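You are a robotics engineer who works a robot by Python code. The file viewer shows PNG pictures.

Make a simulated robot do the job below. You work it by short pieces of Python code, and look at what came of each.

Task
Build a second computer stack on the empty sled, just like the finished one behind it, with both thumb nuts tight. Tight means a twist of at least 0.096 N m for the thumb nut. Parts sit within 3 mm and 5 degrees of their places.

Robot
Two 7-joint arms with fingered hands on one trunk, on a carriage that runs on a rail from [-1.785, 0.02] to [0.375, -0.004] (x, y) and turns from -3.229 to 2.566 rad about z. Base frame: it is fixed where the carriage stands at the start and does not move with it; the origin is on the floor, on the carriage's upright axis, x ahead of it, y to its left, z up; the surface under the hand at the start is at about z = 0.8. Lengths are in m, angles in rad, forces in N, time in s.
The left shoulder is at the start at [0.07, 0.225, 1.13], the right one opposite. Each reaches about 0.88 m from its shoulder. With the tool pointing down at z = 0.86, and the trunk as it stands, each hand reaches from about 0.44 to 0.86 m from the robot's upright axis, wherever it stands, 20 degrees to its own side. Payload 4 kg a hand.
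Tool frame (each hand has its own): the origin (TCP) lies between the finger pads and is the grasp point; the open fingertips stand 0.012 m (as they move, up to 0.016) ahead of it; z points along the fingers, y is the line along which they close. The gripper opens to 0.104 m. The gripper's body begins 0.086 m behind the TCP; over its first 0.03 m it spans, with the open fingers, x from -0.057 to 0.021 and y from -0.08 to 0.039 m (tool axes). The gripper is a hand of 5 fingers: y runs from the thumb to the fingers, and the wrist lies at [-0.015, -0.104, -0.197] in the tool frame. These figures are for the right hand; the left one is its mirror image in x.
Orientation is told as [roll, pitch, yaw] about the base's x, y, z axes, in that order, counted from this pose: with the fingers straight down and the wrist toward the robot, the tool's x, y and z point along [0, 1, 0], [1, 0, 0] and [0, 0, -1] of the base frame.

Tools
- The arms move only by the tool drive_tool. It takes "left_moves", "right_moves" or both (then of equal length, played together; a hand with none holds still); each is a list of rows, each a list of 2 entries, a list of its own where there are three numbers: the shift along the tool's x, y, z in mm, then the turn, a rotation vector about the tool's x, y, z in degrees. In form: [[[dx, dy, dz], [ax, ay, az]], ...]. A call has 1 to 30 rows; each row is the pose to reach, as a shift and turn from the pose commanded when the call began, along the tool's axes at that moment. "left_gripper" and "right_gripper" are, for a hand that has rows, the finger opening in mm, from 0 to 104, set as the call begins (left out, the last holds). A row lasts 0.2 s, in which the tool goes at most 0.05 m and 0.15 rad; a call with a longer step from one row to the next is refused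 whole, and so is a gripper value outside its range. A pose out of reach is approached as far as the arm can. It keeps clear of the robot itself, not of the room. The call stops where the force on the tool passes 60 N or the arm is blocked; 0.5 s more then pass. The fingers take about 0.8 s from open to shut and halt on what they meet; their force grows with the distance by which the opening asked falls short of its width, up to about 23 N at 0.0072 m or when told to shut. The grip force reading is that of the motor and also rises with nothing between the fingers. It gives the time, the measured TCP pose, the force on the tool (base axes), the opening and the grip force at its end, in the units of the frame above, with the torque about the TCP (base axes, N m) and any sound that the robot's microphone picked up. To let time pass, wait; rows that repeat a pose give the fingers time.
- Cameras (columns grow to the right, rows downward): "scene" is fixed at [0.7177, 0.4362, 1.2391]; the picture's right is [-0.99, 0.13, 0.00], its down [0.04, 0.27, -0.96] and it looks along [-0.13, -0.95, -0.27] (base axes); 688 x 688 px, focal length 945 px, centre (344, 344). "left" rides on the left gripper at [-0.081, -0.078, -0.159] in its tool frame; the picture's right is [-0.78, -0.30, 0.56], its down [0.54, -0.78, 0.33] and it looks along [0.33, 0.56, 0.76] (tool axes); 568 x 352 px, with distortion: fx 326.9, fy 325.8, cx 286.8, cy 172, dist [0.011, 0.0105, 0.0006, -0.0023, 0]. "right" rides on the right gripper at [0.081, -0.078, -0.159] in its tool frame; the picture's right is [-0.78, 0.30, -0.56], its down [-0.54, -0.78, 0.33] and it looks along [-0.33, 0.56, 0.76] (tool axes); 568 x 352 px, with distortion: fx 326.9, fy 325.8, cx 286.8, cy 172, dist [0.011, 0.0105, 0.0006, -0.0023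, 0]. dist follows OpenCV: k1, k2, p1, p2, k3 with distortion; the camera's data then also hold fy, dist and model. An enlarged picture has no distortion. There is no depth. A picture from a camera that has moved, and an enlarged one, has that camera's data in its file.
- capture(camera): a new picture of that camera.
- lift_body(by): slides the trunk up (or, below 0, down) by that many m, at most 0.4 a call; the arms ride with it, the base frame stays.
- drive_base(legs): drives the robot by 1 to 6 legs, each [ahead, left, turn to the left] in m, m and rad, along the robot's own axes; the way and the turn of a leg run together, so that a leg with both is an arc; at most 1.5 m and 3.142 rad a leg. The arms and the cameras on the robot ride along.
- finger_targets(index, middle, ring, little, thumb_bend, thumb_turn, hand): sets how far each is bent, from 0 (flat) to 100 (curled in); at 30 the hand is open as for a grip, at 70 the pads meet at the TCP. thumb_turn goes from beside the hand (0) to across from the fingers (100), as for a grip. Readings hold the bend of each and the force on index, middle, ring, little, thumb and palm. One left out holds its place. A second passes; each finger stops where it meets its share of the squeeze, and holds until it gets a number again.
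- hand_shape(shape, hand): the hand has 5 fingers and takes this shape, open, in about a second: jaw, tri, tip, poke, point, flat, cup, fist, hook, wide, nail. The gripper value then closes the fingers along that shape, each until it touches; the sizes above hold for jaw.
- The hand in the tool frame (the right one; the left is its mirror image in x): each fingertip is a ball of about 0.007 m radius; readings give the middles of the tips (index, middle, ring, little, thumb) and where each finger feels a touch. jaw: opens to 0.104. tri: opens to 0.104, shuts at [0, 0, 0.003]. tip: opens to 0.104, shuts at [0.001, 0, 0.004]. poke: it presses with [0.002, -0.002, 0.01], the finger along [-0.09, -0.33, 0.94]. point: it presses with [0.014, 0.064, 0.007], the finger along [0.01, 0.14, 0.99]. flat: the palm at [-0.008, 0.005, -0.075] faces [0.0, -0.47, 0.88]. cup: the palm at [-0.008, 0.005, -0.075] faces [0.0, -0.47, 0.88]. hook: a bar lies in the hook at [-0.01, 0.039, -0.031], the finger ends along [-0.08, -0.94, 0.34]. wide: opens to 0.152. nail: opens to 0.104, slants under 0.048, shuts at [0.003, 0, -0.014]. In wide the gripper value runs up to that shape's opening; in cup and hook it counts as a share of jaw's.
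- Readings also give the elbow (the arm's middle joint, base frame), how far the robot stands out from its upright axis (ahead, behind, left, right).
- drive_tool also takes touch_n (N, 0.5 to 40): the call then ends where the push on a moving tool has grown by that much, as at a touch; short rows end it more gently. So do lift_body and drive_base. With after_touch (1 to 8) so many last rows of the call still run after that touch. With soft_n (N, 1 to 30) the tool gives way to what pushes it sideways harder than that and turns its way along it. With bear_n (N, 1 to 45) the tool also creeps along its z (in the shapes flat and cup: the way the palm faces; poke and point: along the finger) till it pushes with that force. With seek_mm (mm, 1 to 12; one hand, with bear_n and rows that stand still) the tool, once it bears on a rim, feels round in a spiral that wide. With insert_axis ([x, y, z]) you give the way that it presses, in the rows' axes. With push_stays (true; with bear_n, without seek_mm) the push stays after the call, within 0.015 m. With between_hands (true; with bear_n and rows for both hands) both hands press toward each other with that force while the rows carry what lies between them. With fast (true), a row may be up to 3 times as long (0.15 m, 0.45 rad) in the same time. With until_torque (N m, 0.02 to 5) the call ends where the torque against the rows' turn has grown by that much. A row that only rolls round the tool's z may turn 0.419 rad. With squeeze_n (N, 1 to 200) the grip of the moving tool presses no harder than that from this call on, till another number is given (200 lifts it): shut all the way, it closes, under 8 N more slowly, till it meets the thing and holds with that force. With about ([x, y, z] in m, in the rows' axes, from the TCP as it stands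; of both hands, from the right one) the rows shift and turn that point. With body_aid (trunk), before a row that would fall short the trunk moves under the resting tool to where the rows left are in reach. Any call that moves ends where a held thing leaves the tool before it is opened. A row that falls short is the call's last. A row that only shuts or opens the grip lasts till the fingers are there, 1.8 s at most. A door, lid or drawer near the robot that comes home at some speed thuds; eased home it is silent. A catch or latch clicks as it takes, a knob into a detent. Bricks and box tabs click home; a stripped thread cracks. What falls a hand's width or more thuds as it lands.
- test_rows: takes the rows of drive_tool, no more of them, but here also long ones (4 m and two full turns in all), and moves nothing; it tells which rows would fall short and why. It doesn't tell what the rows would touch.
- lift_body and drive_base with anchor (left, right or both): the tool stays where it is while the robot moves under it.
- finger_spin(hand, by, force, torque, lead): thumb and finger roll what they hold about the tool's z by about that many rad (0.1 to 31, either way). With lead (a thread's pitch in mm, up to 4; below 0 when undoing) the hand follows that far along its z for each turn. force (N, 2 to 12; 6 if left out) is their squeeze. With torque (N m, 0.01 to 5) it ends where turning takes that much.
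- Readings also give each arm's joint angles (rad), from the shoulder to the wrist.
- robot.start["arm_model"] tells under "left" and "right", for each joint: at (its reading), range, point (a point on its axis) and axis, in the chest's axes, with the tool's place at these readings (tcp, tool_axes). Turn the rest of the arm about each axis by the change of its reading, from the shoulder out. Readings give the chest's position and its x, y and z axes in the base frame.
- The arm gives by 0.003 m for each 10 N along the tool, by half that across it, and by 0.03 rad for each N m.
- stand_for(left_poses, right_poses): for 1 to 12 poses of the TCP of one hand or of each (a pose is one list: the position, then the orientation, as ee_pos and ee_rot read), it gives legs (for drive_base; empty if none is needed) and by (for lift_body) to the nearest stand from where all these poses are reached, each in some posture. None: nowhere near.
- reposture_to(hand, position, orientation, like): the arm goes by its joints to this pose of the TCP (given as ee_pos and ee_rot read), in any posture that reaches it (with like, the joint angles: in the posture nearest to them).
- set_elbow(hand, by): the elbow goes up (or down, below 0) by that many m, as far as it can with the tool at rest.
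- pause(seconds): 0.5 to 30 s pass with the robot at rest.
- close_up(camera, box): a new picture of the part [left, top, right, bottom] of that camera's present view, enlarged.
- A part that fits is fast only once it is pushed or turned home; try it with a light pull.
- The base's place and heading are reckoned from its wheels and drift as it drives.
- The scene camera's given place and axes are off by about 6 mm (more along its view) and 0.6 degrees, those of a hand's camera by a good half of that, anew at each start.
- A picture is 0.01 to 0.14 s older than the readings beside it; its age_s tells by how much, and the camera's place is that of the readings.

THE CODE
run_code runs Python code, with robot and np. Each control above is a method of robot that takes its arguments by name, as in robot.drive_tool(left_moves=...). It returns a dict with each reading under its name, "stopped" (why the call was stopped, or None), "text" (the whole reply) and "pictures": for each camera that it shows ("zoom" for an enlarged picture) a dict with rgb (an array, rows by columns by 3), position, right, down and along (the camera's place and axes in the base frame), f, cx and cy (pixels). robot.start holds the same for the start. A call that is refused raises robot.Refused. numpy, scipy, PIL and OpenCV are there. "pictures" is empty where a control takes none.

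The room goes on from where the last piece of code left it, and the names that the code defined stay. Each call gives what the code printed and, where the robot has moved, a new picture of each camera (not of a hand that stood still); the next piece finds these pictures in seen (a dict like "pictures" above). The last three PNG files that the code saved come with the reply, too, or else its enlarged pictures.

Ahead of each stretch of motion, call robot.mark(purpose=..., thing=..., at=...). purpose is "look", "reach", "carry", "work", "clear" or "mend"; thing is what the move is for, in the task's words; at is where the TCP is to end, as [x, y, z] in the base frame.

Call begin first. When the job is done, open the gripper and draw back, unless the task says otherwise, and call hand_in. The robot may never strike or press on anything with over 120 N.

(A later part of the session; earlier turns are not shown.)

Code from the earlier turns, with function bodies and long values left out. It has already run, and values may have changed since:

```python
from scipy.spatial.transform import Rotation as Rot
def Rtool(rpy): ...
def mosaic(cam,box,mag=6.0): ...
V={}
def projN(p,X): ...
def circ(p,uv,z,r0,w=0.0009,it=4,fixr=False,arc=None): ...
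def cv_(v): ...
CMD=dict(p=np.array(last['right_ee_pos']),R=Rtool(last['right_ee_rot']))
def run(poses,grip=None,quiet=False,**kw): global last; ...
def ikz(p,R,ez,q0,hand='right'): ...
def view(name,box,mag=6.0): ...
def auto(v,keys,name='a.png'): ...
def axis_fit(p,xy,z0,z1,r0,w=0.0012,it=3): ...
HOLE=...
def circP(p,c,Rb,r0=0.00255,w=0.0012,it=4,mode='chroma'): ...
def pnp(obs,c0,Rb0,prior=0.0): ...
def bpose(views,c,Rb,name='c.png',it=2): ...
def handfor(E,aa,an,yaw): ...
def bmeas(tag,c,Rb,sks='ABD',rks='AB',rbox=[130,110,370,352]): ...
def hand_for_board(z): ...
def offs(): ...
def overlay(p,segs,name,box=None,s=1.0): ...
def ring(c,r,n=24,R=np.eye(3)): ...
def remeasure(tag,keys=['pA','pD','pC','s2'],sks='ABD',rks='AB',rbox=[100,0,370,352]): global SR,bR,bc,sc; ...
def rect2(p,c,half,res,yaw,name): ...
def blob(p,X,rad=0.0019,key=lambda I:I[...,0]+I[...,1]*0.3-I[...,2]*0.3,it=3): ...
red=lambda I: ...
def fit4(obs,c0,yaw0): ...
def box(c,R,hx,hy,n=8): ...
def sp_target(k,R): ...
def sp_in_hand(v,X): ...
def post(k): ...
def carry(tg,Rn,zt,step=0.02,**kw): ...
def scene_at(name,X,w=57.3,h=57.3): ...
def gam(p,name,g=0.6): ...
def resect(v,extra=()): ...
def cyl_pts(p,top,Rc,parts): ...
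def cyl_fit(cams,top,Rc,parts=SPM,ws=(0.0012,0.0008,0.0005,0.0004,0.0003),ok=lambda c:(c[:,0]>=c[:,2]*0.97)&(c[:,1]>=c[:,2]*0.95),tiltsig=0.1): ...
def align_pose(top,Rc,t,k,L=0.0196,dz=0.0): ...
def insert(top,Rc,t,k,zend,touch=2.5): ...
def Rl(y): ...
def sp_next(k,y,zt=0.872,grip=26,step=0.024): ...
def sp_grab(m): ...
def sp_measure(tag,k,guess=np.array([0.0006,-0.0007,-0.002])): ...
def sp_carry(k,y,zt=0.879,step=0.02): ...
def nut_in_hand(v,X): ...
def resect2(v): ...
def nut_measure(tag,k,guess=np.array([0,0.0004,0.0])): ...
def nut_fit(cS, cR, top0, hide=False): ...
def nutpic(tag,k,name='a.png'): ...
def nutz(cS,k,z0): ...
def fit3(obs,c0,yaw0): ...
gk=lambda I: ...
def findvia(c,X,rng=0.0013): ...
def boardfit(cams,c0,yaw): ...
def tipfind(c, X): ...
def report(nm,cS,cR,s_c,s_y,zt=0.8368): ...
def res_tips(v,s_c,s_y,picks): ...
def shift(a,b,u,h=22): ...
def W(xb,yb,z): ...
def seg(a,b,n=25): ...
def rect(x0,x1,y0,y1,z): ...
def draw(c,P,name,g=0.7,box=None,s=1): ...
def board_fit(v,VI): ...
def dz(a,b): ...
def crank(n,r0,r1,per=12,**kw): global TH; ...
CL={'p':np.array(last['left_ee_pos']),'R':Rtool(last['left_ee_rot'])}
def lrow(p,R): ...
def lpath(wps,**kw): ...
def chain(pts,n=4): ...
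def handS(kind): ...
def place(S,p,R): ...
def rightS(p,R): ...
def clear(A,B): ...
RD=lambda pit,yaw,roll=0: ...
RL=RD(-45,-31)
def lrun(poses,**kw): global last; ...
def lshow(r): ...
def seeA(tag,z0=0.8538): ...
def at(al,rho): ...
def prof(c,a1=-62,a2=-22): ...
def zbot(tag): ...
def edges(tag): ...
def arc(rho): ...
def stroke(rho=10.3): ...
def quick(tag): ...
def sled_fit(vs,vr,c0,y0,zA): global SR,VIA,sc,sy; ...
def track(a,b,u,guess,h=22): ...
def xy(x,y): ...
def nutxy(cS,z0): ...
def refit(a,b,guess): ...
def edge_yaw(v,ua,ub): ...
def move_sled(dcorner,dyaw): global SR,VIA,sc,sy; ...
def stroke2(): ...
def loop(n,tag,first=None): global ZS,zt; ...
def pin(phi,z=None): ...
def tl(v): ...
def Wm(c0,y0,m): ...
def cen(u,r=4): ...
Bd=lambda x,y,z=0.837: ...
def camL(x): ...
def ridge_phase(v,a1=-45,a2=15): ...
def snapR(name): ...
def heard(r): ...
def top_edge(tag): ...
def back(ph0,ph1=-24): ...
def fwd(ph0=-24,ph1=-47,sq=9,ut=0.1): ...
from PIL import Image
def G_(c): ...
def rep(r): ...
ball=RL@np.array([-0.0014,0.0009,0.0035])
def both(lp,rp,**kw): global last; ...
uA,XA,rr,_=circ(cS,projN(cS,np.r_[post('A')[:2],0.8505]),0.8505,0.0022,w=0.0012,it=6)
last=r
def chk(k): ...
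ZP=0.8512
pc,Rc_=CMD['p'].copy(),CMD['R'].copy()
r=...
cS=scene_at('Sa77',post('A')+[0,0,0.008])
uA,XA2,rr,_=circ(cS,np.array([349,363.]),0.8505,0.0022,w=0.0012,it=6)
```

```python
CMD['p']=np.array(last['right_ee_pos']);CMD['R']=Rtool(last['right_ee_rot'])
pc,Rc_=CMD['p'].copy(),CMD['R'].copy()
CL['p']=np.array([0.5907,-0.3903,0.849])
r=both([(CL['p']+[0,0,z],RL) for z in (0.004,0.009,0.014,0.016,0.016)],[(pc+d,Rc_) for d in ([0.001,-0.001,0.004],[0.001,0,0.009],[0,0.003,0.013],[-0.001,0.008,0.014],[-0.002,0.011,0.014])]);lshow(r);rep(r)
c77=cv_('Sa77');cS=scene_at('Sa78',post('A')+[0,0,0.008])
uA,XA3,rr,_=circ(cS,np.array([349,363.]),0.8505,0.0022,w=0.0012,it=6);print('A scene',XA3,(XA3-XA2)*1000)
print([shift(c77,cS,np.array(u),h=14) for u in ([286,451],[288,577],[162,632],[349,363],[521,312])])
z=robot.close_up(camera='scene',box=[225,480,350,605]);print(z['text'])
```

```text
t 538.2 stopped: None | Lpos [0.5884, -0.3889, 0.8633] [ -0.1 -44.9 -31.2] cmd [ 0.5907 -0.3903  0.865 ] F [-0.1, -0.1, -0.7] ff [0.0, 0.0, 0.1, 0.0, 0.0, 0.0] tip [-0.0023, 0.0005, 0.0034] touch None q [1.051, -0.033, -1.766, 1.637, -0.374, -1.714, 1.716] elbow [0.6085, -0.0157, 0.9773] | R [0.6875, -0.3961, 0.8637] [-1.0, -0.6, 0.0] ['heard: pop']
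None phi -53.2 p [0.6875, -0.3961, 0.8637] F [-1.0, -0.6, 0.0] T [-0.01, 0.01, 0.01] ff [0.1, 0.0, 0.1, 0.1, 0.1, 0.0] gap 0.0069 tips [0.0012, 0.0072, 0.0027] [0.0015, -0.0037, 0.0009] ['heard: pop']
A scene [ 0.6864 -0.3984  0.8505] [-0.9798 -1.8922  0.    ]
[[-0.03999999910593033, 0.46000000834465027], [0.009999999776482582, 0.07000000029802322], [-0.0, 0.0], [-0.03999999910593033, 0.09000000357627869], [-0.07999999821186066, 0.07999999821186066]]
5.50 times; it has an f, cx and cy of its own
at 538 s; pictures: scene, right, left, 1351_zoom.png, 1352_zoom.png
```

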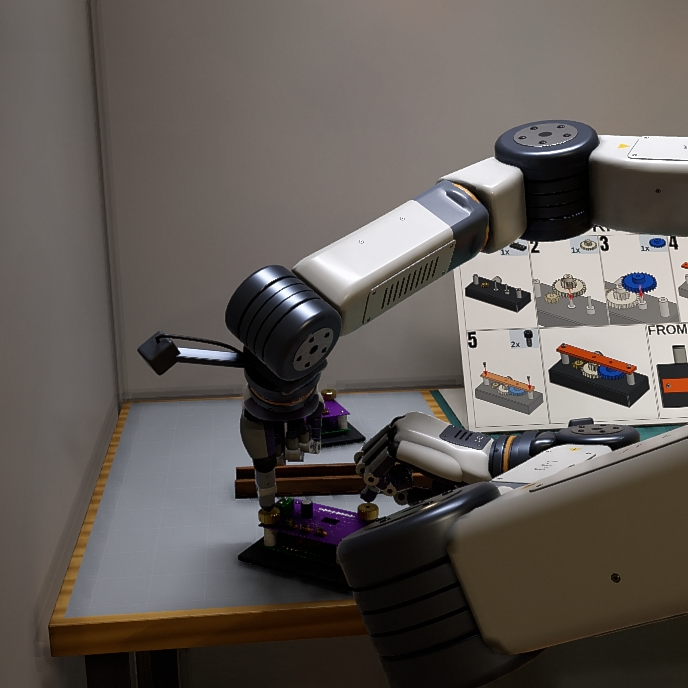

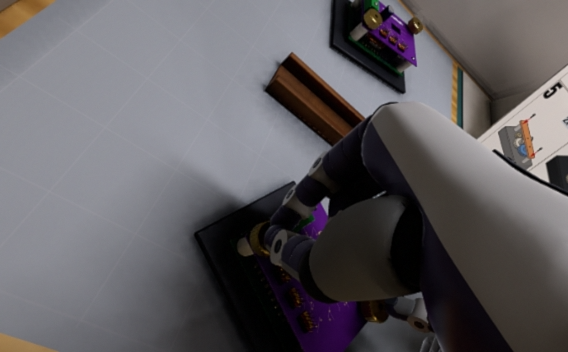

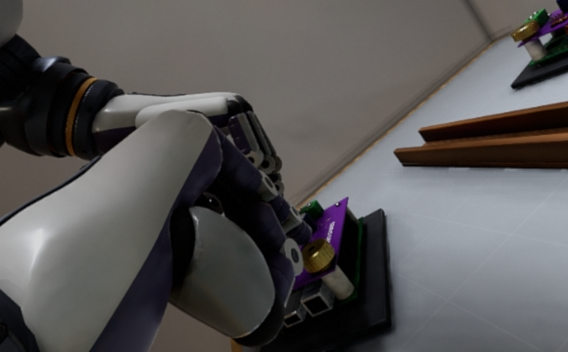

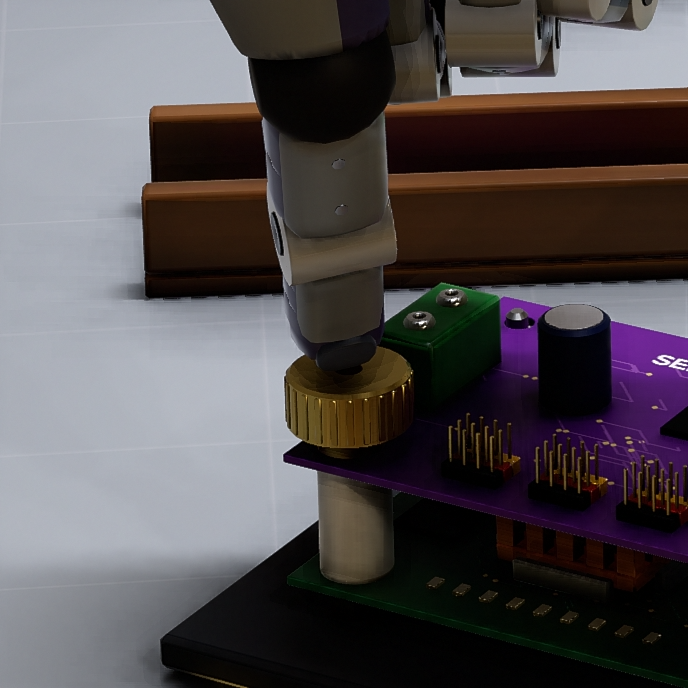

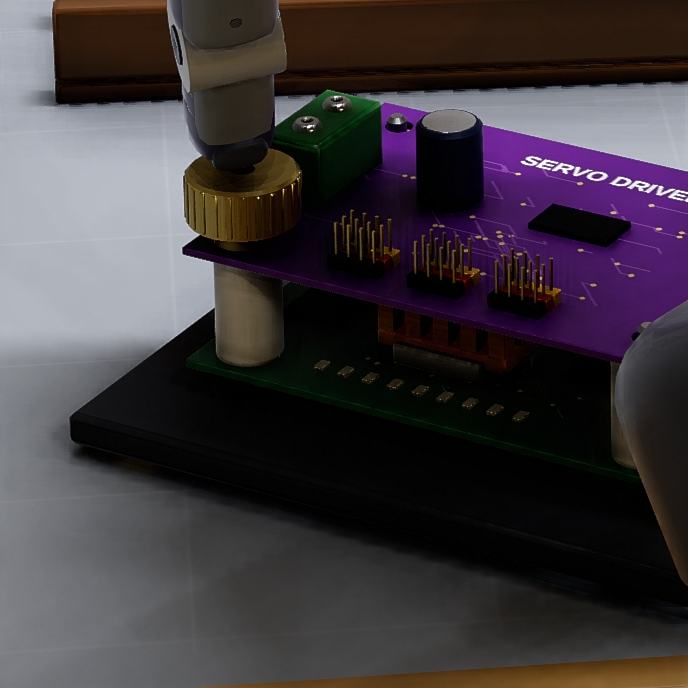

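```python
log={}
def add(n,st):
    if isinstance(st,dict) and 'time_s' in st and 'text' in st: log.setdefault(st['time_s'],(n,st))
for n,v in V.items():
    if isinstance(v,dict) and 'st' in v: add(n,v['st'])
for n,v in list(globals().items()):
    add(n,v)
    if isinstance(v,(list,tuple)):
        for w in v[:200]: add(n,w)
for t_ in sorted(log):
    n,st=log[t_];h=heard(st)
    if t_>90 or h: print(t_,n,h,'R',st.get('right_ee_pos'),st.get('right_shape'),'ff',st['right_finger forces'][0] if 'right_finger forces' in st else '',st['right_finger forces'][4] if 'right_finger forces' in st else '','Fz',st['right_contact_force'][2],'L',st['left_contact_force'][2])
```

```text
91.2 R30 [] R [0.5075, -0.4939, 0.8192] tri ff 0.0 0.0 Fz -0.3 L 0.6
96.0 R31 [] R [0.6344, -0.3557, 0.861] tri ff 2.3 3.9 Fz -0.3 L 0.1
104.2 R33 [] R [0.6619, -0.5592, 0.82] tri ff 0.0 0.0 Fz -0.2 L 0.1
105.6 R34 [] R [0.6632, -0.5603, 0.8211] tri ff 2.1 4.0 Fz -0.3 L 0.1
107.0 R35 [] R [0.6645, -0.5593, 0.8452] tri ff 2.3 4.2 Fz 0.4 L 0.7
110.1 R36 [] R [0.6647, -0.3953, 0.8491] tri ff 2.2 4.0 Fz -0.3 L -0.3
112.0 R37 [] R [0.6623, -0.3975, 0.8327] tri ff 2.3 4.1 Fz -0.4 L 0.8
115.8 R38 [] R [0.6391, -0.4045, 0.8779] tip ff 0.1 0.0 Fz 0.6 L 0.5
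132.2 R39 [] R [0.5289, -0.4536, 0.8124] tip ff 0.1 0.0 Fz -0.2 L -0.4
134.2 R40 [] R [0.5273, -0.4511, 0.8133] tip ff 4.0 4.1 Fz -0.1 L -0.2
137.2 R41 [] R [0.6155, -0.4072, 0.8594] tip ff 4.0 4.0 Fz -0.3 L 1.2
237.2 R47 [] R [0.6144, -0.4075, 0.849] tip ff 0.0 0.0 Fz 0.0 L -0.5
239.6 R48 ['heard: snap'] R [0.6144, -0.3932, 0.8482] tip ff 2.6 0.0 Fz 2.4 L -0.7
240.3 R50 ['heard: pop'] R [0.6125, -0.3922, 0.8484] tip ff 0.0 0.0 Fz 0.2 L -0.2
245.8 Rt0 [] R [0.6134, -0.3931, 0.8469] tip ff 0.4 0.0 Fz 0.6 L 0.5
248.2 Rt1 ['heard: snap'] R [0.6134, -0.3925, 0.85] tip ff 1.7 0.1 Fz 1.7 L -0.6
251.1 Rt2 ['heard: snap'] R [0.6135, -0.3945, 0.8477] tip ff 12.5 9.5 Fz 0.5 L -0.2
254.4 Rt3 [] R [0.6143, -0.3927, 0.8473] tip ff 19.0 16.2 Fz 5.7 L -0.8
259.0 Rn0 [] R [0.4724, -0.3752, 0.8132] tip ff 0.1 0.0 Fz 0.5 L -0.2
260.3 Rn1 [] R [0.4717, -0.3771, 0.8142] tip ff 2.8 2.8 Fz 0.1 L 0.3
264.3 Ra1 [] R [0.7072, -0.3854, 0.8613] tip ff 2.6 2.7 Fz -0.2 L -0.1
266.4 Ra2 [] R [0.7077, -0.3826, 0.8567] tip ff 3.3 2.8 Fz -0.4 L 1.0
269.0 Ra3 ['heard: snap'] R [0.7065, -0.3833, 0.8542] tip ff 3.2 5.0 Fz 1.5 L -0.7
270.9 Ra4 ['heard: pop'] R [0.7086, -0.3827, 0.853] tip ff 3.5 3.0 Fz 1.9 L -0.6
278.3 Ra5 [] R [0.7005, -0.3662, 0.8667] tip ff 0.8 0.0 Fz 1.3 L 0.5
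282.1 Ra6 [] R [0.7009, -0.3667, 0.8664] tip ff 3.2 0.0 Fz 3.3 L -1.1
288.5 Ra7 [] R [0.7106, -0.3846, 0.8571] tip ff 0.1 0.0 Fz 0.4 L -0.2
307.4 Ra8 [] R [0.7109, -0.3828, 0.8552] tip ff 0.0 0.0 Fz 0.0 L -0.3
316.0 Ra10 ['heard: snap'] R [0.704, -0.391, 0.8569] tip ff 0.0 0.0 Fz 0.1 L 13.0
324.8 Ra11 [] R [0.7063, -0.3953, 0.8549] tip ff 0.0 0.0 Fz -0.3 L 13.7
327.4 Ra12 [] R [0.709, -0.3765, 0.8519] tip ff 1.2 0.0 Fz -0.1 L 12.5
328.8 Ra13 [] R [0.7005, -0.3854, 0.8526] tip ff 3.4 0.0 Fz -0.5 L 13.3
332.1 Ra14 [] R [0.6976, -0.3855, 0.8517] tip ff 2.9 0.0 Fz -1.1 L 12.8
334.5 Ra15 [] R [0.7072, -0.3745, 0.8523] tip ff 4.3 0.0 Fz -0.7 L 13.6
345.6 Ra18 [] R [0.6984, -0.3831, 0.8514] tip ff 5.8 0.1 Fz 0.3 L 11.9
346.9 Ra19 [] R [0.7023, -0.4, 0.8548] tip ff 0.0 0.0 Fz -0.2 L 12.4
367.7 Ra20 [] R [0.7041, -0.3985, 0.8567] tip ff 0.0 0.0 Fz -0.9 L 12.5
373.7 Ra21 [] R [0.6976, -0.3896, 0.8534] tip ff 4.3 0.1 Fz 0.6 L 11.9
394.1 Ra23 [] R [0.7012, -0.3953, 0.8525] tip ff 0.1 0.0 Fz -0.4 L 19.4
412.2 Ra26 [] R [0.6925, -0.3932, 0.8499] tip ff 4.1 0.0 Fz -0.2 L 20.5
418.1 Ra28 [] R [0.7004, -0.3872, 0.8524] tip ff 15.0 0.0 Fz 0.5 L 19.8
420.4 Ra29 [] R [0.7029, -0.4022, 0.85] tip ff 0.1 0.0 Fz 0.4 L 19.2
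421.5 Ra30 [] R [0.702, -0.4021, 0.8489] tip ff 12.9 11.2 Fz -0.2 L 19.8
424.0 Ra31 [] R [0.7035, -0.4036, 0.85] tip ff 15.7 11.9 Fz -0.9 L 21.8
426.7 Ra33 [] R [0.6986, -0.4028, 0.8509] tip ff 0.1 0.0 Fz -0.4 L 19.1
429.0 Ra35 ['heard: pop'] R [0.698, -0.4011, 0.8515] tip ff 0.0 0.0 Fz -1.3 L -0.1
429.9 Ra36 ['heard: snap'] R [0.7, -0.4048, 0.8501] tip ff 0.0 0.2 Fz 0.2 L 0.1
431.3 Ra37 ['heard: pop'] R [0.6982, -0.4037, 0.8498] tip ff 5.7 5.0 Fz 0.3 L 0.2
433.3 Ra38 ['heard: snap'] R [0.7008, -0.4029, 0.8474] tip ff 16.6 14.1 Fz 6.5 L 0.6
435.3 Ra39 [] R [0.7009, -0.4026, 0.8514] tip ff 0.1 0.1 Fz 0.4 L 0.5
438.2 Ra40 [] R [0.6996, -0.4026, 0.8525] tip ff 13.5 14.2 Fz -2.4 L -0.4
442.4 Ra41 [] R [0.7019, -0.4039, 0.8513] tip ff 14.9 15.4 Fz 3.6 L -0.2
450.8 Ra42 [] R [0.6993, -0.4025, 0.8487] tip ff 11.9 12.4 Fz 3.0 L 0.7
457.6 Ra43 [] R [0.699, -0.4038, 0.8512] tip ff 0.0 0.1 Fz -0.2 L 0.2
459.8 Ra44 [] R [0.7012, -0.4024, 0.8512] tip ff 8.2 7.9 Fz -0.2 L -0.7
462.3 Ra45 [] R [0.7021, -0.4039, 0.8481] tip ff 13.6 13.5 Fz 5.3 L -0.1
463.5 Ra46 [] R [0.7018, -0.4039, 0.8482] tip ff 14.6 13.9 Fz 4.4 L -0.2
467.3 Ra51 [] R [0.6999, -0.4039, 0.8509] tip ff 0.0 0.5 Fz -0.8 L 0.6
472.6 Ra52 [] R [0.6986, -0.4035, 0.8506] tip ff 0.1 0.4 Fz -0.1 L 0.0
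476.6 Ra53 [] R [0.6999, -0.4043, 0.851] tip ff 0.0 1.0 Fz 0.7 L 0.1
481.9 Ra54 [] R [0.6999, -0.4027, 0.852] tip ff 0.0 0.3 Fz -0.4 L 0.2
485.6 Ra55 [] R [0.6993, -0.4033, 0.8515] tip ff 0.1 0.4 Fz 0.1 L 0.3
489.7 Ra56 ['heard: pop'] R [0.6988, -0.4034, 0.8522] tip ff 0.1 0.4 Fz 0.3 L 0.2
492.9 Ra57 [] R [0.6984, -0.4038, 0.8523] tip ff 0.0 0.3 Fz 0.3 L 0.7
496.9 Ra58 [] R [0.6982, -0.403, 0.8517] tip ff 0.0 0.6 Fz -0.4 L -0.2
500.7 Ra59 ['heard: snap'] R [0.6993, -0.4033, 0.8524] tip ff 0.0 0.4 Fz 0.7 L -0.4
502.0 Ra60 ['heard: pop'] R [0.6999, -0.4033, 0.8528] tip ff 14.3 13.0 Fz 0.6 L -0.4
509.5 Ra61 [] R [0.6995, -0.4026, 0.8504] tip ff 0.0 0.1 Fz -0.2 L 0.0
513.2 R63 [] R [0.6885, -0.4007, 0.87] tip ff 0.0 0.1 Fz -0.1 L 0.0
519.3 Ra65 [] R [0.6897, -0.4021, 0.8608] tip ff 0.0 0.0 Fz -0.4 L 16.6
520.3 Ra66 ['heard: snap'] R [0.6858, -0.4022, 0.8508] tip ff 0.0 0.5 Fz 1.1 L 16.2
521.6 Ra67 [] R [0.6892, -0.4014, 0.8509] tip ff 13.2 11.8 Fz -0.1 L 17.5
522.6 Ra68 [] R [0.688, -0.4026, 0.8552] tip ff 0.1 0.0 Fz 0.2 L 15.5
524.9 Ra70 [] R [0.6876, -0.4006, 0.8532] tip ff 8.3 7.4 Fz 1.2 L 14.7
527.5 Ra71 [] R [0.6864, -0.402, 0.8509] tip ff 14.4 14.5 Fz 2.1 L 17.3
528.6 Ra72 [] R [0.6875, -0.4017, 0.8518] tip ff 17.9 15.6 Fz 1.7 L 16.4
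530.5 Ra73 [] R [0.6864, -0.4, 0.8529] tip ff 1.6 4.1 Fz -0.4 L 15.9
531.9 Ra74 [] R [0.6872, -0.3996, 0.8502] tip ff 13.5 16.6 Fz 0.4 L 14.8
533.4 Ra75 [] R [0.6881, -0.4007, 0.8525] tip ff 16.9 16.2 Fz 0.7 L 16.8
534.6 Ra76 [] R [0.6882, -0.4045, 0.8496] tip ff 8.8 8.1 Fz 0.3 L 16.9
535.8 R77 [] R [0.6903, -0.4102, 0.8541] tip ff 0.0 0.1 Fz 2.0 L 18.0
538.2 r ['heard: pop'] R [0.6875, -0.3961, 0.8637] tip ff 0.1 0.1 Fz 0.0 L -0.7
at 538 s; pictures: none, as the robot has not moved
```

```python
for t_ in sorted(log):
    n,st=log[t_]
    if n.startswith('Rt') or n in('R48',) or t_>420:
        tc=st.get('right_touch')
        if tc is None: continue
        f=st['right_fingertips'];d=lambda i:(None if tc[i] is None else np.round((np.array(tc[i])-f[i])*1000,1).tolist())
        print(t_,n,heard(st),'yaw',round(np.degrees(st['right_ee_rot'][2]),1),'z',st['right_ee_pos'][2],'Tz',st['right_torque'][2],'F',st['right_contact_force'],'ff',st['right_finger forces'][0],st['right_finger forces'][4],'I',np.round(np.array(f[0])*1000,1).tolist(),d(0),'T',np.round(np.array(f[4])*1000,1).tolist(),d(4))
```

```text
239.6 R48 ['heard: snap'] yaw -15.0 z 0.8482 Tz -0.05 F [1.0, -1.7, 2.4] ff 2.6 0.0 I [-0.1, 26.3, 4.7] [3.2, 2.8, 7.4] T [-0.2, -27.2, 3.2] None
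248.2 Rt1 ['heard: snap'] yaw -51.8 z 0.85 Tz 0.04 F [-1.8, 1.3, 1.7] ff 1.7 0.1 I [0.4, 19.4, 3.7] [2.5, 1.3, 8.8] T [0.1, -22.4, 2.6] None
251.1 Rt2 ['heard: snap'] yaw -65.9 z 0.8477 Tz -0.03 F [1.6, -2.5, 0.5] ff 12.5 9.5 I [0.5, 14.6, 4.1] [0.5, -4.2, 1.5] T [0.1, -15.0, 2.9] [0.5, 4.9, -0.3]
254.4 Rt3 [] yaw -85.5 z 0.8473 Tz 0.16 F [1.5, -1.1, 5.7] ff 19.0 16.2 I [1.0, 12.9, 4.5] [-1.1, -3.6, -0.2] T [-3.7, -15.3, 3.6] [2.1, 5.2, -0.9]
421.5 Ra30 [] yaw -63.4 z 0.8489 Tz 0.06 F [2.9, 0.1, -0.2] ff 12.9 11.2 I [0.6, 13.7, 3.5] [-1.7, -3.7, 0.7] T [0.5, -14.6, 1.9] [-0.6, 6.0, -0.3]
424.0 Ra31 [] yaw -87.3 z 0.85 Tz 0.12 F [8.7, 0.0, -0.9] ff 15.7 11.9 I [1.4, 12.9, 4.1] [-1.5, -3.1, -0.3] T [1.0, -13.2, 1.9] [-2.0, 5.4, 0.1]
431.3 Ra37 ['heard: pop'] yaw -67.6 z 0.8498 Tz 0.03 F [0.6, -0.8, 0.3] ff 5.7 5.0 I [-0.4, 15.4, 3.5] [1.5, -6.0, 0.3] T [0.7, -15.6, 3.2] [-0.9, 6.4, 0.1]
433.3 Ra38 ['heard: snap'] yaw -84.3 z 0.8474 Tz 0.12 F [1.5, -0.5, 6.5] ff 16.6 14.1 I [1.1, 13.5, 3.0] [-1.7, -3.7, 2.0] T [-2.9, -15.2, 2.5] [-0.5, 5.1, -1.2]
438.2 Ra40 [] yaw -69.5 z 0.8525 Tz -0.05 F [-0.7, 1.3, -2.4] ff 13.5 14.2 I [0.3, 14.2, 4.5] [-0.1, -4.9, -0.8] T [-0.2, -14.4, 3.4] [0.7, 3.7, -0.4]
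442.4 Ra41 [] yaw -85.4 z 0.8513 Tz 0.11 F [0.7, 0.8, 3.6] ff 14.9 15.4 I [0.8, 13.0, 3.4] [-0.9, -4.1, -0.5] T [-3.6, -15.6, 3.3] [1.5, 5.2, 0.2]
450.8 Ra42 [] yaw -85.5 z 0.8487 Tz -0.03 F [-0.6, 0.2, 3.0] ff 11.9 12.4 I [1.2, 10.8, 2.6] [-0.6, -0.4, 0.1] T [0.7, -10.7, 2.7] [0.1, 1.9, -1.2]
459.8 Ra44 [] yaw -68.5 z 0.8512 Tz 0.02 F [2.4, 0.7, -0.2] ff 8.2 7.9 I [1.2, 13.9, 4.2] [-2.2, -3.7, 0.7] T [-0.6, -15.7, 3.8] [-0.1, 5.7, -0.5]
462.3 Ra45 [] yaw -85.3 z 0.8481 Tz 0.02 F [1.8, 0.0, 5.3] ff 13.6 13.5 I [-0.1, 12.8, 3.7] [-1.3, -3.0, 0.2] T [-0.6, -15.7, 3.8] [-1.6, 5.8, -0.9]
463.5 Ra46 [] yaw -85.4 z 0.8482 Tz 0.05 F [4.5, 0.3, 4.4] ff 14.6 13.9 I [-0.1, 12.8, 3.7] [-0.7, -3.0, 0.0] T [-0.6, -15.7, 3.8] [-1.2, 5.6, -0.6]
467.3 Ra51 [] yaw -62.3 z 0.8509 Tz 0.03 F [1.1, 0.8, -0.8] ff 0.0 0.5 I [0.1, 19.5, 3.6] None T [0.2, -19.9, 2.5] [-6.6, 1.8, 3.3]
472.6 Ra52 [] yaw -62.6 z 0.8506 Tz 0.02 F [0.2, -0.1, -0.1] ff 0.1 0.4 I [0.3, 20.2, 4.4] None T [1.3, -20.1, 2.9] [-7.3, 2.7, 1.7]
476.6 Ra53 [] yaw -62.3 z 0.851 Tz 0.0 F [1.4, 0.0, 0.7] ff 0.0 1.0 I [1.1, 19.3, 4.7] None T [0.9, -19.4, 3.4] [-5.6, 1.3, 2.0]
485.6 Ra55 [] yaw -62.2 z 0.8515 Tz 0.0 F [-0.3, 0.3, 0.1] ff 0.1 0.4 I [1.0, 18.0, 1.9] None T [1.2, -19.2, 3.5] [-7.2, 1.5, 2.6]
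489.7 Ra56 ['heard: pop'] yaw -62.7 z 0.8522 Tz -0.03 F [1.0, -0.7, 0.3] ff 0.1 0.4 I [0.0, 19.7, 4.5] None T [-0.2, -20.9, 3.0] [-5.4, 3.6, 3.9]
496.9 Ra58 [] yaw -62.4 z 0.8517 Tz 0.0 F [0.0, 1.2, -0.4] ff 0.0 0.6 I [0.2, 20.0, 3.9] None T [-0.1, -21.1, 2.9] [-5.3, 3.0, 2.1]
502.0 Ra60 ['heard: pop'] yaw -64.7 z 0.8528 Tz -0.08 F [1.8, -0.8, 0.6] ff 14.3 13.0 I [2.8, 12.6, 4.7] [-0.7, -3.3, -0.7] T [1.5, -15.1, 2.2] [-1.4, 5.6, -0.7]
520.3 Ra66 ['heard: snap'] yaw -64.5 z 0.8508 Tz 0.01 F [0.1, 0.4, 1.1] ff 0.0 0.5 I [-0.7, 18.8, 3.4] None T [-0.3, -19.9, 2.5] [-5.9, 2.2, 4.5]
521.6 Ra67 [] yaw -64.4 z 0.8509 Tz 0.02 F [2.8, 0.6, -0.1] ff 13.2 11.8 I [0.1, 14.0, 4.1] [-1.2, -4.3, 0.2] T [1.0, -15.4, 3.1] [-1.8, 5.1, -0.2]
524.9 Ra70 [] yaw -64.4 z 0.8532 Tz 0.0 F [1.9, 0.6, 1.2] ff 8.3 7.4 I [1.9, 14.1, 4.2] [-1.9, -3.3, -0.1] T [1.0, -15.5, 2.2] [-1.3, 5.7, 1.2]
527.5 Ra71 [] yaw -81.6 z 0.8509 Tz 0.06 F [1.2, 0.2, 2.1] ff 14.4 14.5 I [3.4, 13.0, 4.3] [-0.4, -3.6, -0.2] T [1.0, -15.5, 2.2] [0.0, 6.0, 0.2]
528.6 Ra72 [] yaw -88.9 z 0.8518 Tz 0.14 F [0.9, 0.4, 1.7] ff 17.9 15.6 I [1.7, 13.7, 5.0] [-2.2, -3.7, -2.2] T [-0.7, -15.9, 2.7] [0.2, 4.5, 0.1]
530.5 Ra73 [] yaw -50.9 z 0.8529 Tz -0.08 F [3.4, 1.8, -0.4] ff 1.6 4.1 I [0.6, 16.5, 4.1] [-0.1, -5.7, -0.2] T [2.3, -18.8, 3.1] [-6.0, 0.1, 5.3]
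531.9 Ra74 [] yaw -54.4 z 0.8502 Tz -0.02 F [-1.1, 3.3, 0.4] ff 13.5 16.6 I [1.4, 15.2, 2.8] [0.3, -4.6, 0.6] T [2.7, -12.0, 2.9] [-1.9, 4.3, -0.1]
533.4 Ra75 [] yaw -81.3 z 0.8525 Tz 0.12 F [5.8, 3.4, 0.7] ff 16.9 16.2 I [4.3, 14.9, 2.2] [-1.7, -2.2, 0.6] T [-1.1, -12.4, 1.3] [0.0, 5.5, 0.7]
534.6 Ra76 [] yaw -90.5 z 0.8496 Tz 0.07 F [5.8, -4.8, 0.3] ff 8.8 8.1 I [1.0, 12.4, 2.6] [-1.3, -4.1, -1.0] T [12.0, 0.0, -1.7] [-4.1, -3.0, 5.2]
at 538 s; pictures: none, as the robot has not moved
```

```python
V['S79']=mosaic('scene',[225,470,400,600],6.0);cS=cv_('S79');Image.fromarray(G_(cS)).save('b.png')
uC,XC2,rr,_=circ(cS,projN(cS,np.r_[post('C')[:2],0.8502]),0.8502,0.0022,w=0.0016,it=7);print('C scene',XC2,rr,uC)
An=np.r_[XA2[:2]+[0.0001,0.0003],0.8449]
d=(An-XC2)[:2];sy_new=np.arctan2(d[1],d[0])-np.arctan2(0.052,0.08);print(np.linalg.norm(d),np.degrees(sy_new))
print('left tip now',np.array(last['left_ee_pos'])+ball)
V['R79']=mosaic('right',[330,280,440,352],6.0);V['R79']['st']=last;Image.fromarray(G_(cv_('R79'))).save('a.png')
```

```text
C scene [ 0.592  -0.3923  0.8502] 0.0022531907567060923 [857.5066 220.5512]
0.09549767189554971 -35.368351796473945
left tip now [ 0.5903 -0.3917  0.8615]
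at 538 s; pictures: b.png, a.png
```

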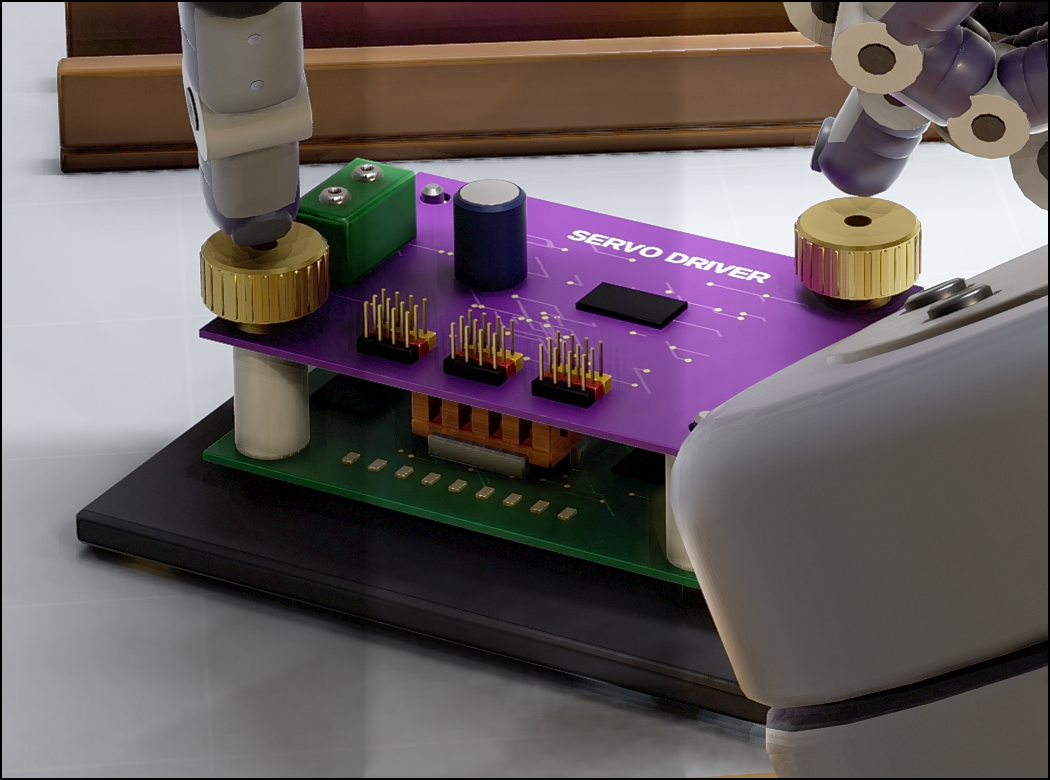

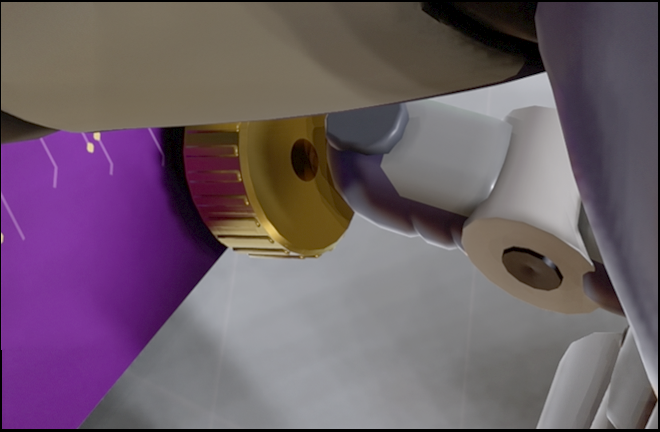

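```python
sy=sy_new;SR=Rot.from_euler('z',sy).as_matrix();sc=np.r_[An[:2]-(SR@HOLE['A'])[:2],0.84];print(sc,post('A'),post('C'))
robot.mark(purpose="work", thing="sled", at=[0.590,-0.3895,0.856])
row=[(RL.T@[0.0015,-0.0005,0]*1000).tolist(),[0,0,0]]
r=robot.drive_tool(left_moves=[row]*7,bear_n=15,push_stays=True,insert_axis=(RL.T@[0,0,-1]).tolist());last=r;lshow(r)
CMD['p']=np.array(r['right_ee_pos'])+[0.0008,-0.001,0]
robot.mark(purpose="reach", thing="thumb nut", at=[0.6874,-0.3962,0.858])
r=run([pin(-50,0.8645),pin(-43,0.8645),pin(-36,0.863),pin(-31,0.860),pin(-31,0.859)],grip=23,quiet=True);rep(r);print(r['left_contact_force'],r['left_ee_pos'])
def chk(k,ref='Sa80'):
    snapR('Ra'+k);ph,_,nh=ridge_phase('Ra'+k,-50,-5)
    cS=scene_at('Sa'+k,post('A')+[0,0,0.008]);c=cv_(ref)
    print('phase',ph,'nut',nh,[float(a) for a,b in edges(k) if 838<a<852],'board/plate',[np.round(shift(c,cS,projN(c,X),h=14),2).tolist() for X in (W(46.5,32.5,0.837),W(60,47,0.805))]);return nh
nh=chk('80')
```

```text
[ 0.6398 -0.3943  0.84  ] [ 0.6874 -0.3962  0.8449] [ 0.5921 -0.3923  0.8449]
t 540.1 stopped: None | Lpos [0.5893, -0.3901, 0.8542] [ -0.8 -45.6 -30.7] cmd [ 0.5907 -0.3903  0.865 ] F [0.5, 3.7, 14.8] ff [17.1, 0.1, 0.0, 0.0, 0.0, 0.0] tip [-0.0021, 0.0022, 0.004] touch [[-0.0037, -0.0001, 0.0065], None, None, None, None] q [1.028, -0.035, -1.777, 1.607, -0.403, -1.698, 1.737] elbow [0.6014, -0.0128, 0.9702] | R [0.6872, -0.3953, 0.8663] [0.4, 0.4, 0.2] []
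None phi -30.9 p [0.6874, -0.3982, 0.8589] F [0.1, 0.1, -0.5] T [0.02, -0.02, 0.01] ff [0.0, 0.0, 0.0, 0.0, 0.1, 0.1] gap 0.0239 tips [-0.0004, 0.0191, 0.0036] [0.0004, -0.0192, 0.0033] []
[0.5, 1.9, 14.9] [0.5893, -0.3906, 0.8547]
phase 0.1 nut [-0.4 -0.   8.7] [838.38, 840.0, 840.88, 841.48, 850.04, 851.14] board/plate [[0.01, -0.01], [0.07, 0.0]]
at 542 s; pictures: scene, right, left, 1364_zoom.png, 1365_zoom.png
```

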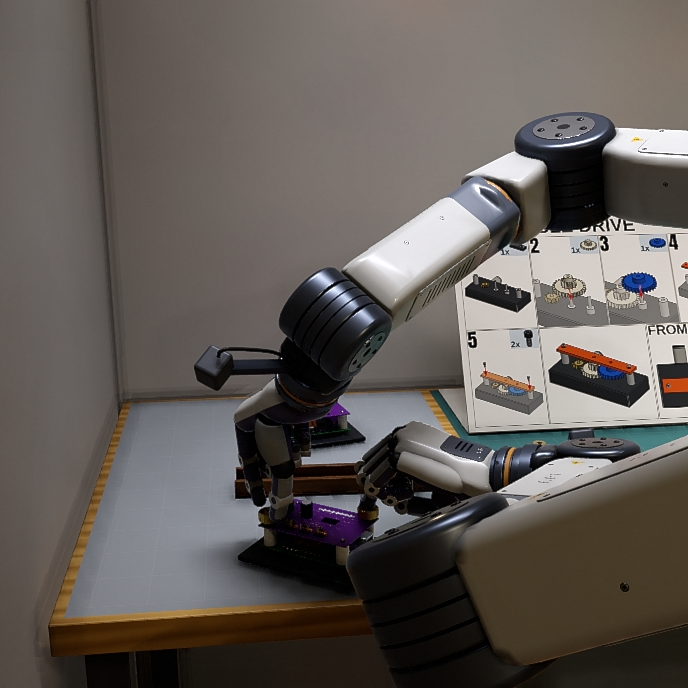

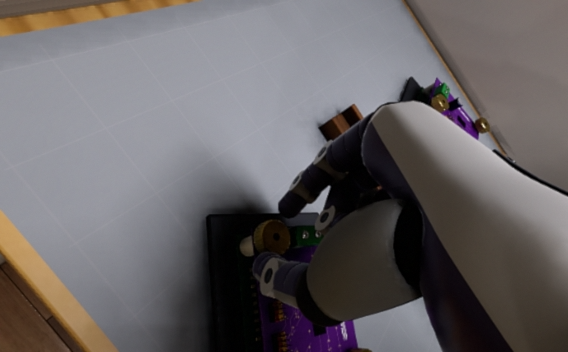

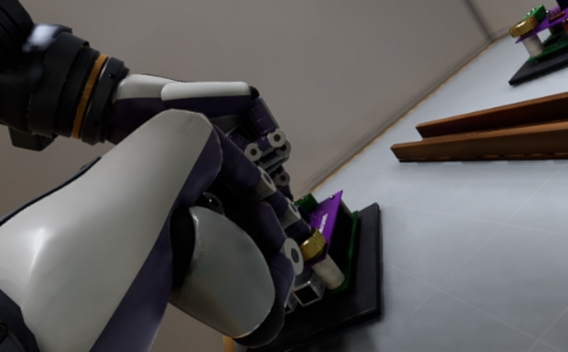

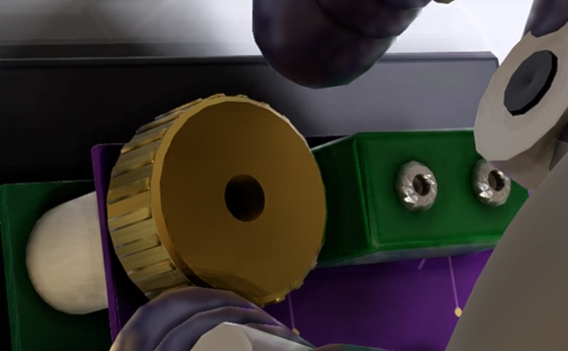

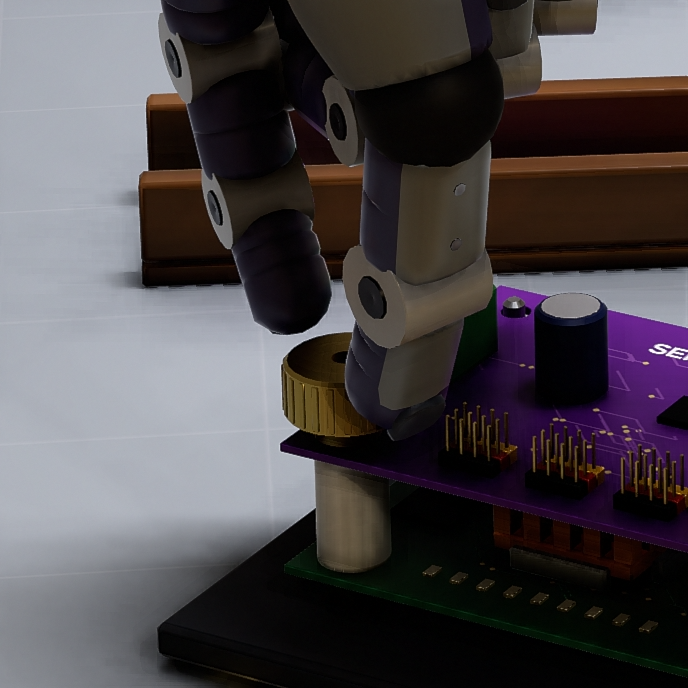

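```python
CMD['p']=CMD['p']-CMD['R']@np.array([-0.8,0.3,0])*0.001
ZP=0.8522
r=run([pin(-31,0.8555),pin(-31,0.853),pin(-31),pin(-31)],quiet=True);rep(r);print(r['left_contact_force'],r['left_ee_pos'])
nh=chk('81')
```

```text
None phi -30.9 p [0.6885, -0.3968, 0.8517] F [0.5, -0.4, -0.5] T [-0.03, -0.05, -0.03] ff [0.0, 0.0, 0.0, 0.1, 0.0, 0.0] gap 0.0239 tips [-0.0004, 0.0191, 0.0036] [0.0004, -0.0192, 0.0033] []
[1.3, -0.3, 14.5] [0.5918, -0.3907, 0.8549]
phase 0.1 nut [-0.4 -0.6  1.5] [838.34, 840.0, 841.48, 849.72, 850.06, 851.1] board/plate [[0.03, -0.04], [0.1, 0.02]]
at 544 s; pictures: scene, right, 1368_zoom.png, 1369_zoom.png
```

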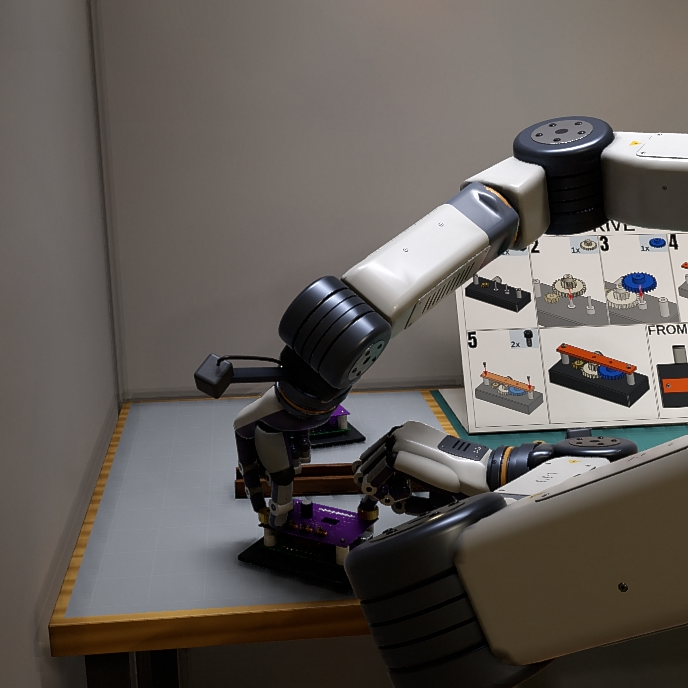

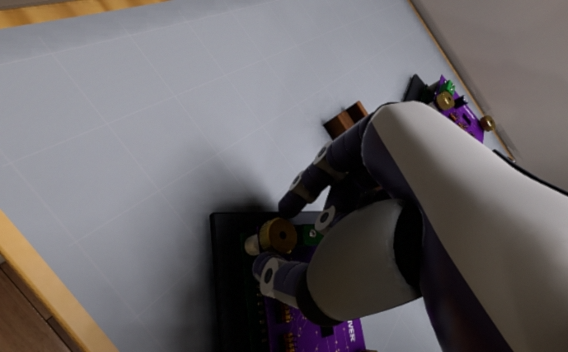

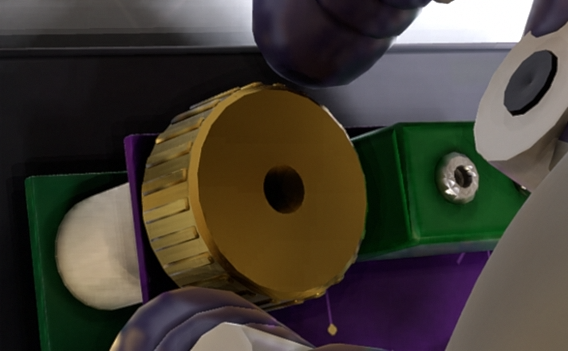

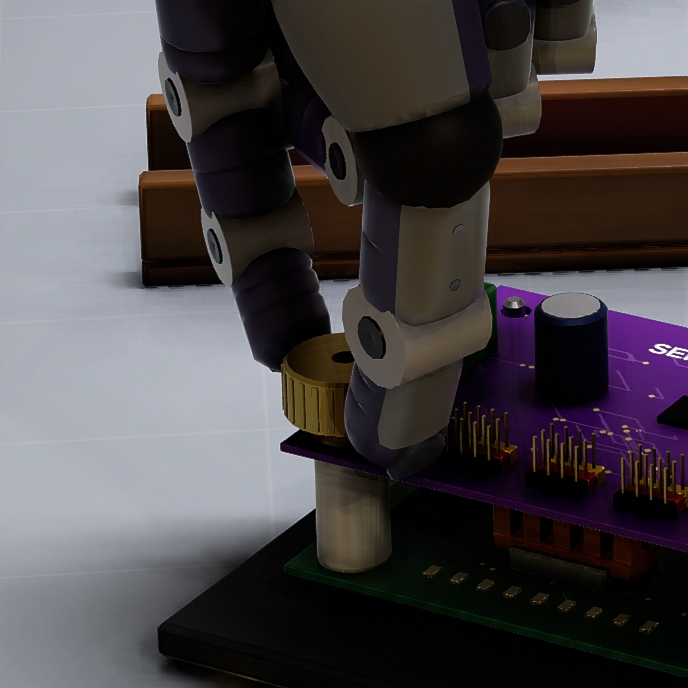

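```python
robot.mark(purpose="work", thing="thumb nut", at=[0.6874,-0.3968,0.850])
CMD['p']=CMD['p']-CMD['R']@np.array([-0.9,-0.1,0])*0.001
ZP=0.8513
r=run([pin(-30)]*4,grip=4,squeeze_n=17,quiet=True);rep(r);print(r.get('right_touch'),r['left_contact_force'],r['left_ee_pos'])
print('F tool',np.round(CMD['R'].T@r['right_contact_force'],1))
snapR('Ra82');ph,_,nh=ridge_phase('Ra82',-50,-5);print(ph,nh)
```

```text
None phi -29.9 p [0.687, -0.3965, 0.8508] F [0.9, 0.9, 0.4] T [0.01, -0.05, 0.02] ff [9.1, 0.1, 0.0, 0.0, 8.9, 0.0] gap 0.0169 tips [-0.0005, 0.0144, 0.0039] [0.0009, -0.0153, 0.002] ['heard: snap']
[[-0.0006, 0.0098, 0.0038], None, None, None, [-0.0007, -0.0108, 0.0026]] [0.7, 2.5, 14.4] [0.5907, -0.3899, 0.8547]
F tool [ 1.2 -0.4 -0.4]
0.5 [-0.1  0.   0.3]
at 545 s; pictures: scene, right, 1372_zoom.png
```

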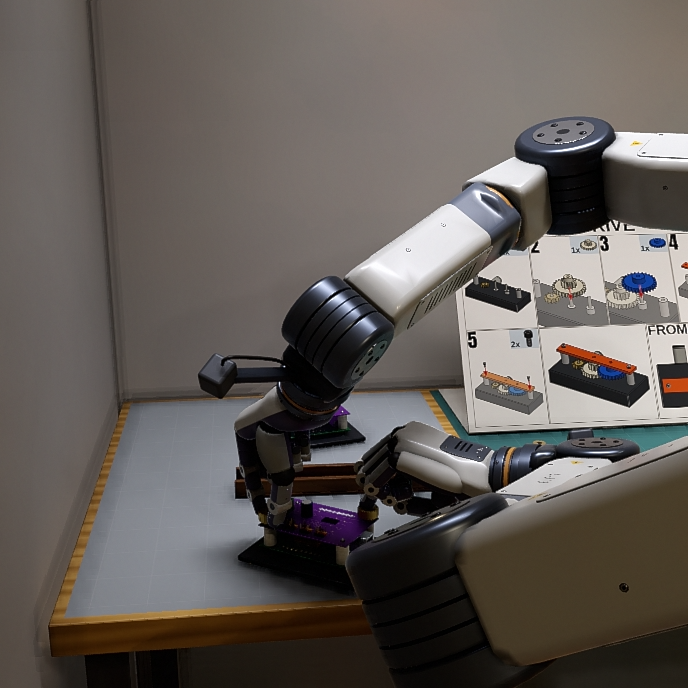

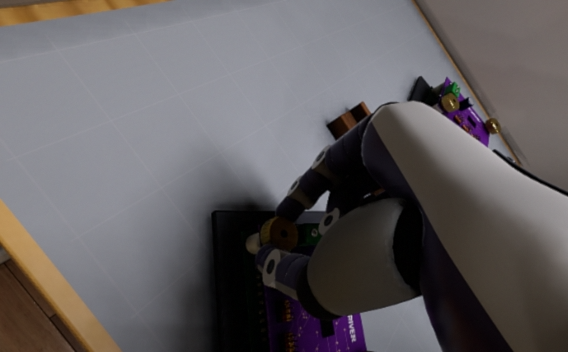

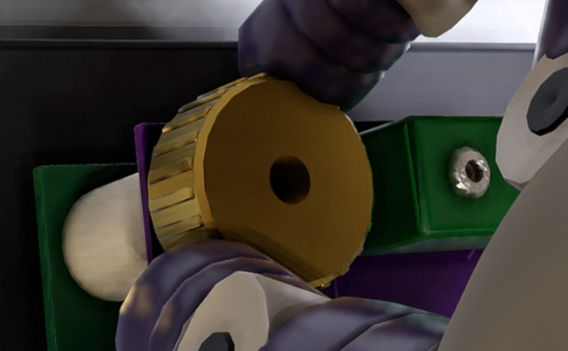

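```python
r=run([pin(-30),pin(-30),pin(-33),pin(-38),pin(-43),pin(-48),pin(-52)],grip=3,squeeze_n=18,bear_n=4,until_torque=0.16,quiet=True);rep(r);r83=r
print(r.get('right_touch'),r['left_contact_force'],r['left_ee_pos'],'F tool',np.round(Rtool(r['right_ee_rot']).T@r['right_contact_force'],1))
nh=chk('83')
```

```text
None phi -51.8 p [0.6883, -0.3961, 0.8488] F [2.9, 1.0, 4.5] T [0.0, 0.05, 0.09] ff [17.4, 0.1, 0.1, 0.0, 17.8, 0.0] gap 0.0154 tips [0.0016, 0.0132, 0.0034] [-0.003, -0.014, 0.0019] []
[[0.0004, 0.0103, 0.0026], None, None, None, [-0.0021, -0.01, 0.0018]] [0.6, 1.1, 16.1] [0.591, -0.3909, 0.8551] F tool [ 2.9 -0.8 -4.5]
phase 0.0 nut [-0.8 -0.  -1.3] [838.66, 840.32, 841.48, 841.92, 849.72, 850.08, 851.12] board/plate [[0.08, -0.42], [0.15, 0.01]]
at 548 s; pictures: scene, right, 1375_zoom.png, 1376_zoom.png
```

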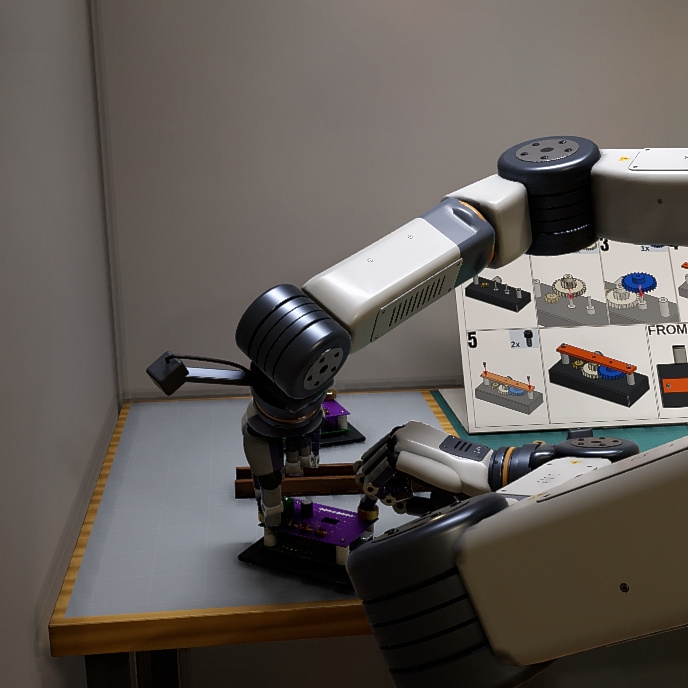

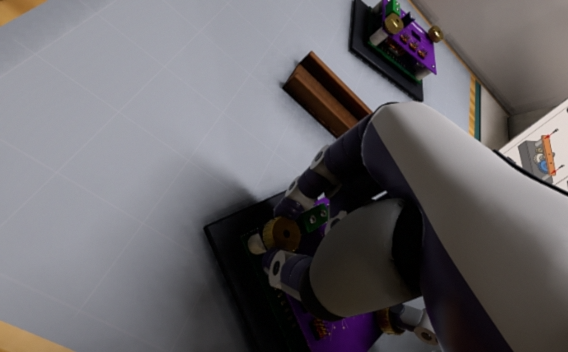

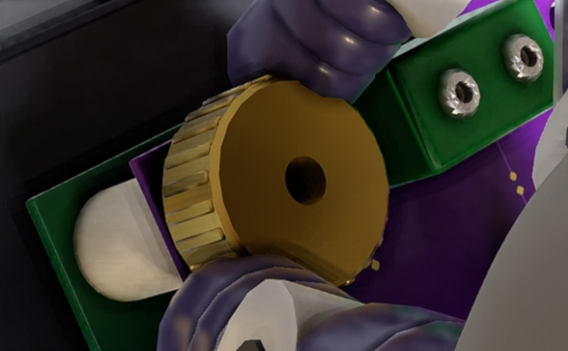

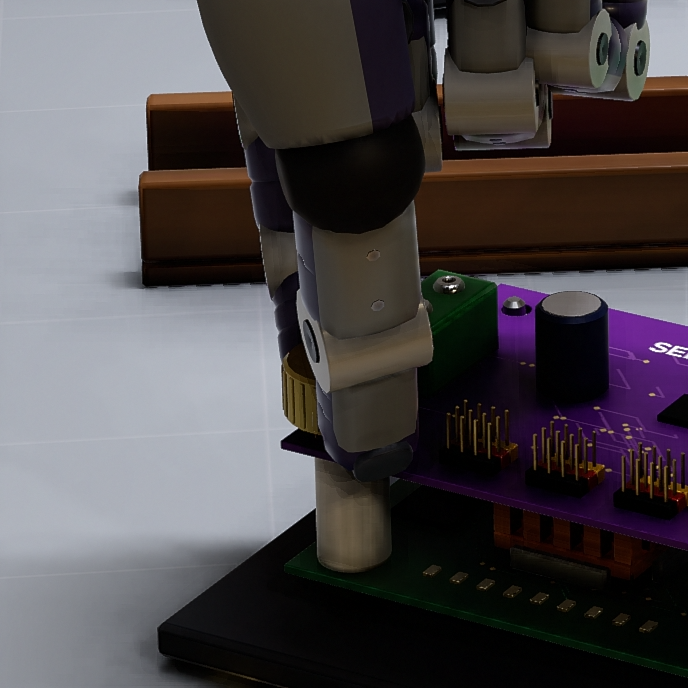

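```python
r=run([pin(-56),pin(-60),pin(-60)],bear_n=4,until_torque=0.08,quiet=True);rep(r);r84=r
print(r.get('right_touch'),r['left_contact_force'],r['left_ee_pos'],'F tool',np.round(Rtool(r['right_ee_rot']).T@r['right_contact_force'],1))
print([l for l in r['text'].split('\n') if 'mean' in l])
nh=chk('84')
```

```text
stopped in row 3 (right hand): the torque grew by the amount asked; the commanded pose is now the measured one phi -59.3 p [0.6884, -0.3964, 0.8492] F [0.1, -0.4, 2.1] T [0.05, 0.0, 0.19] ff [19.6, 0.0, 0.0, 0.1, 18.9, 0.0] gap 0.0151 tips [0.0016, 0.0132, 0.0034] [-0.0026, -0.0143, 0.0017] []
[[-0.0001, 0.01, 0.0027], None, None, None, [-0.0031, -0.0105, 0.0023]] [1.7, 2.9, 14.8] [0.5909, -0.3909, 0.8551] F tool [ 0.1  0.4 -2.1]
[]
phase 0.5 nut [-0.8 -0.3 -1.1] [838.14, 839.64, 840.38, 841.36, 841.8, 849.7, 850.44] board/plate [[0.09, -0.42], [0.26, 0.05]]
at 549 s; pictures: scene, right, 1379_zoom.png, 1380_zoom.png
```

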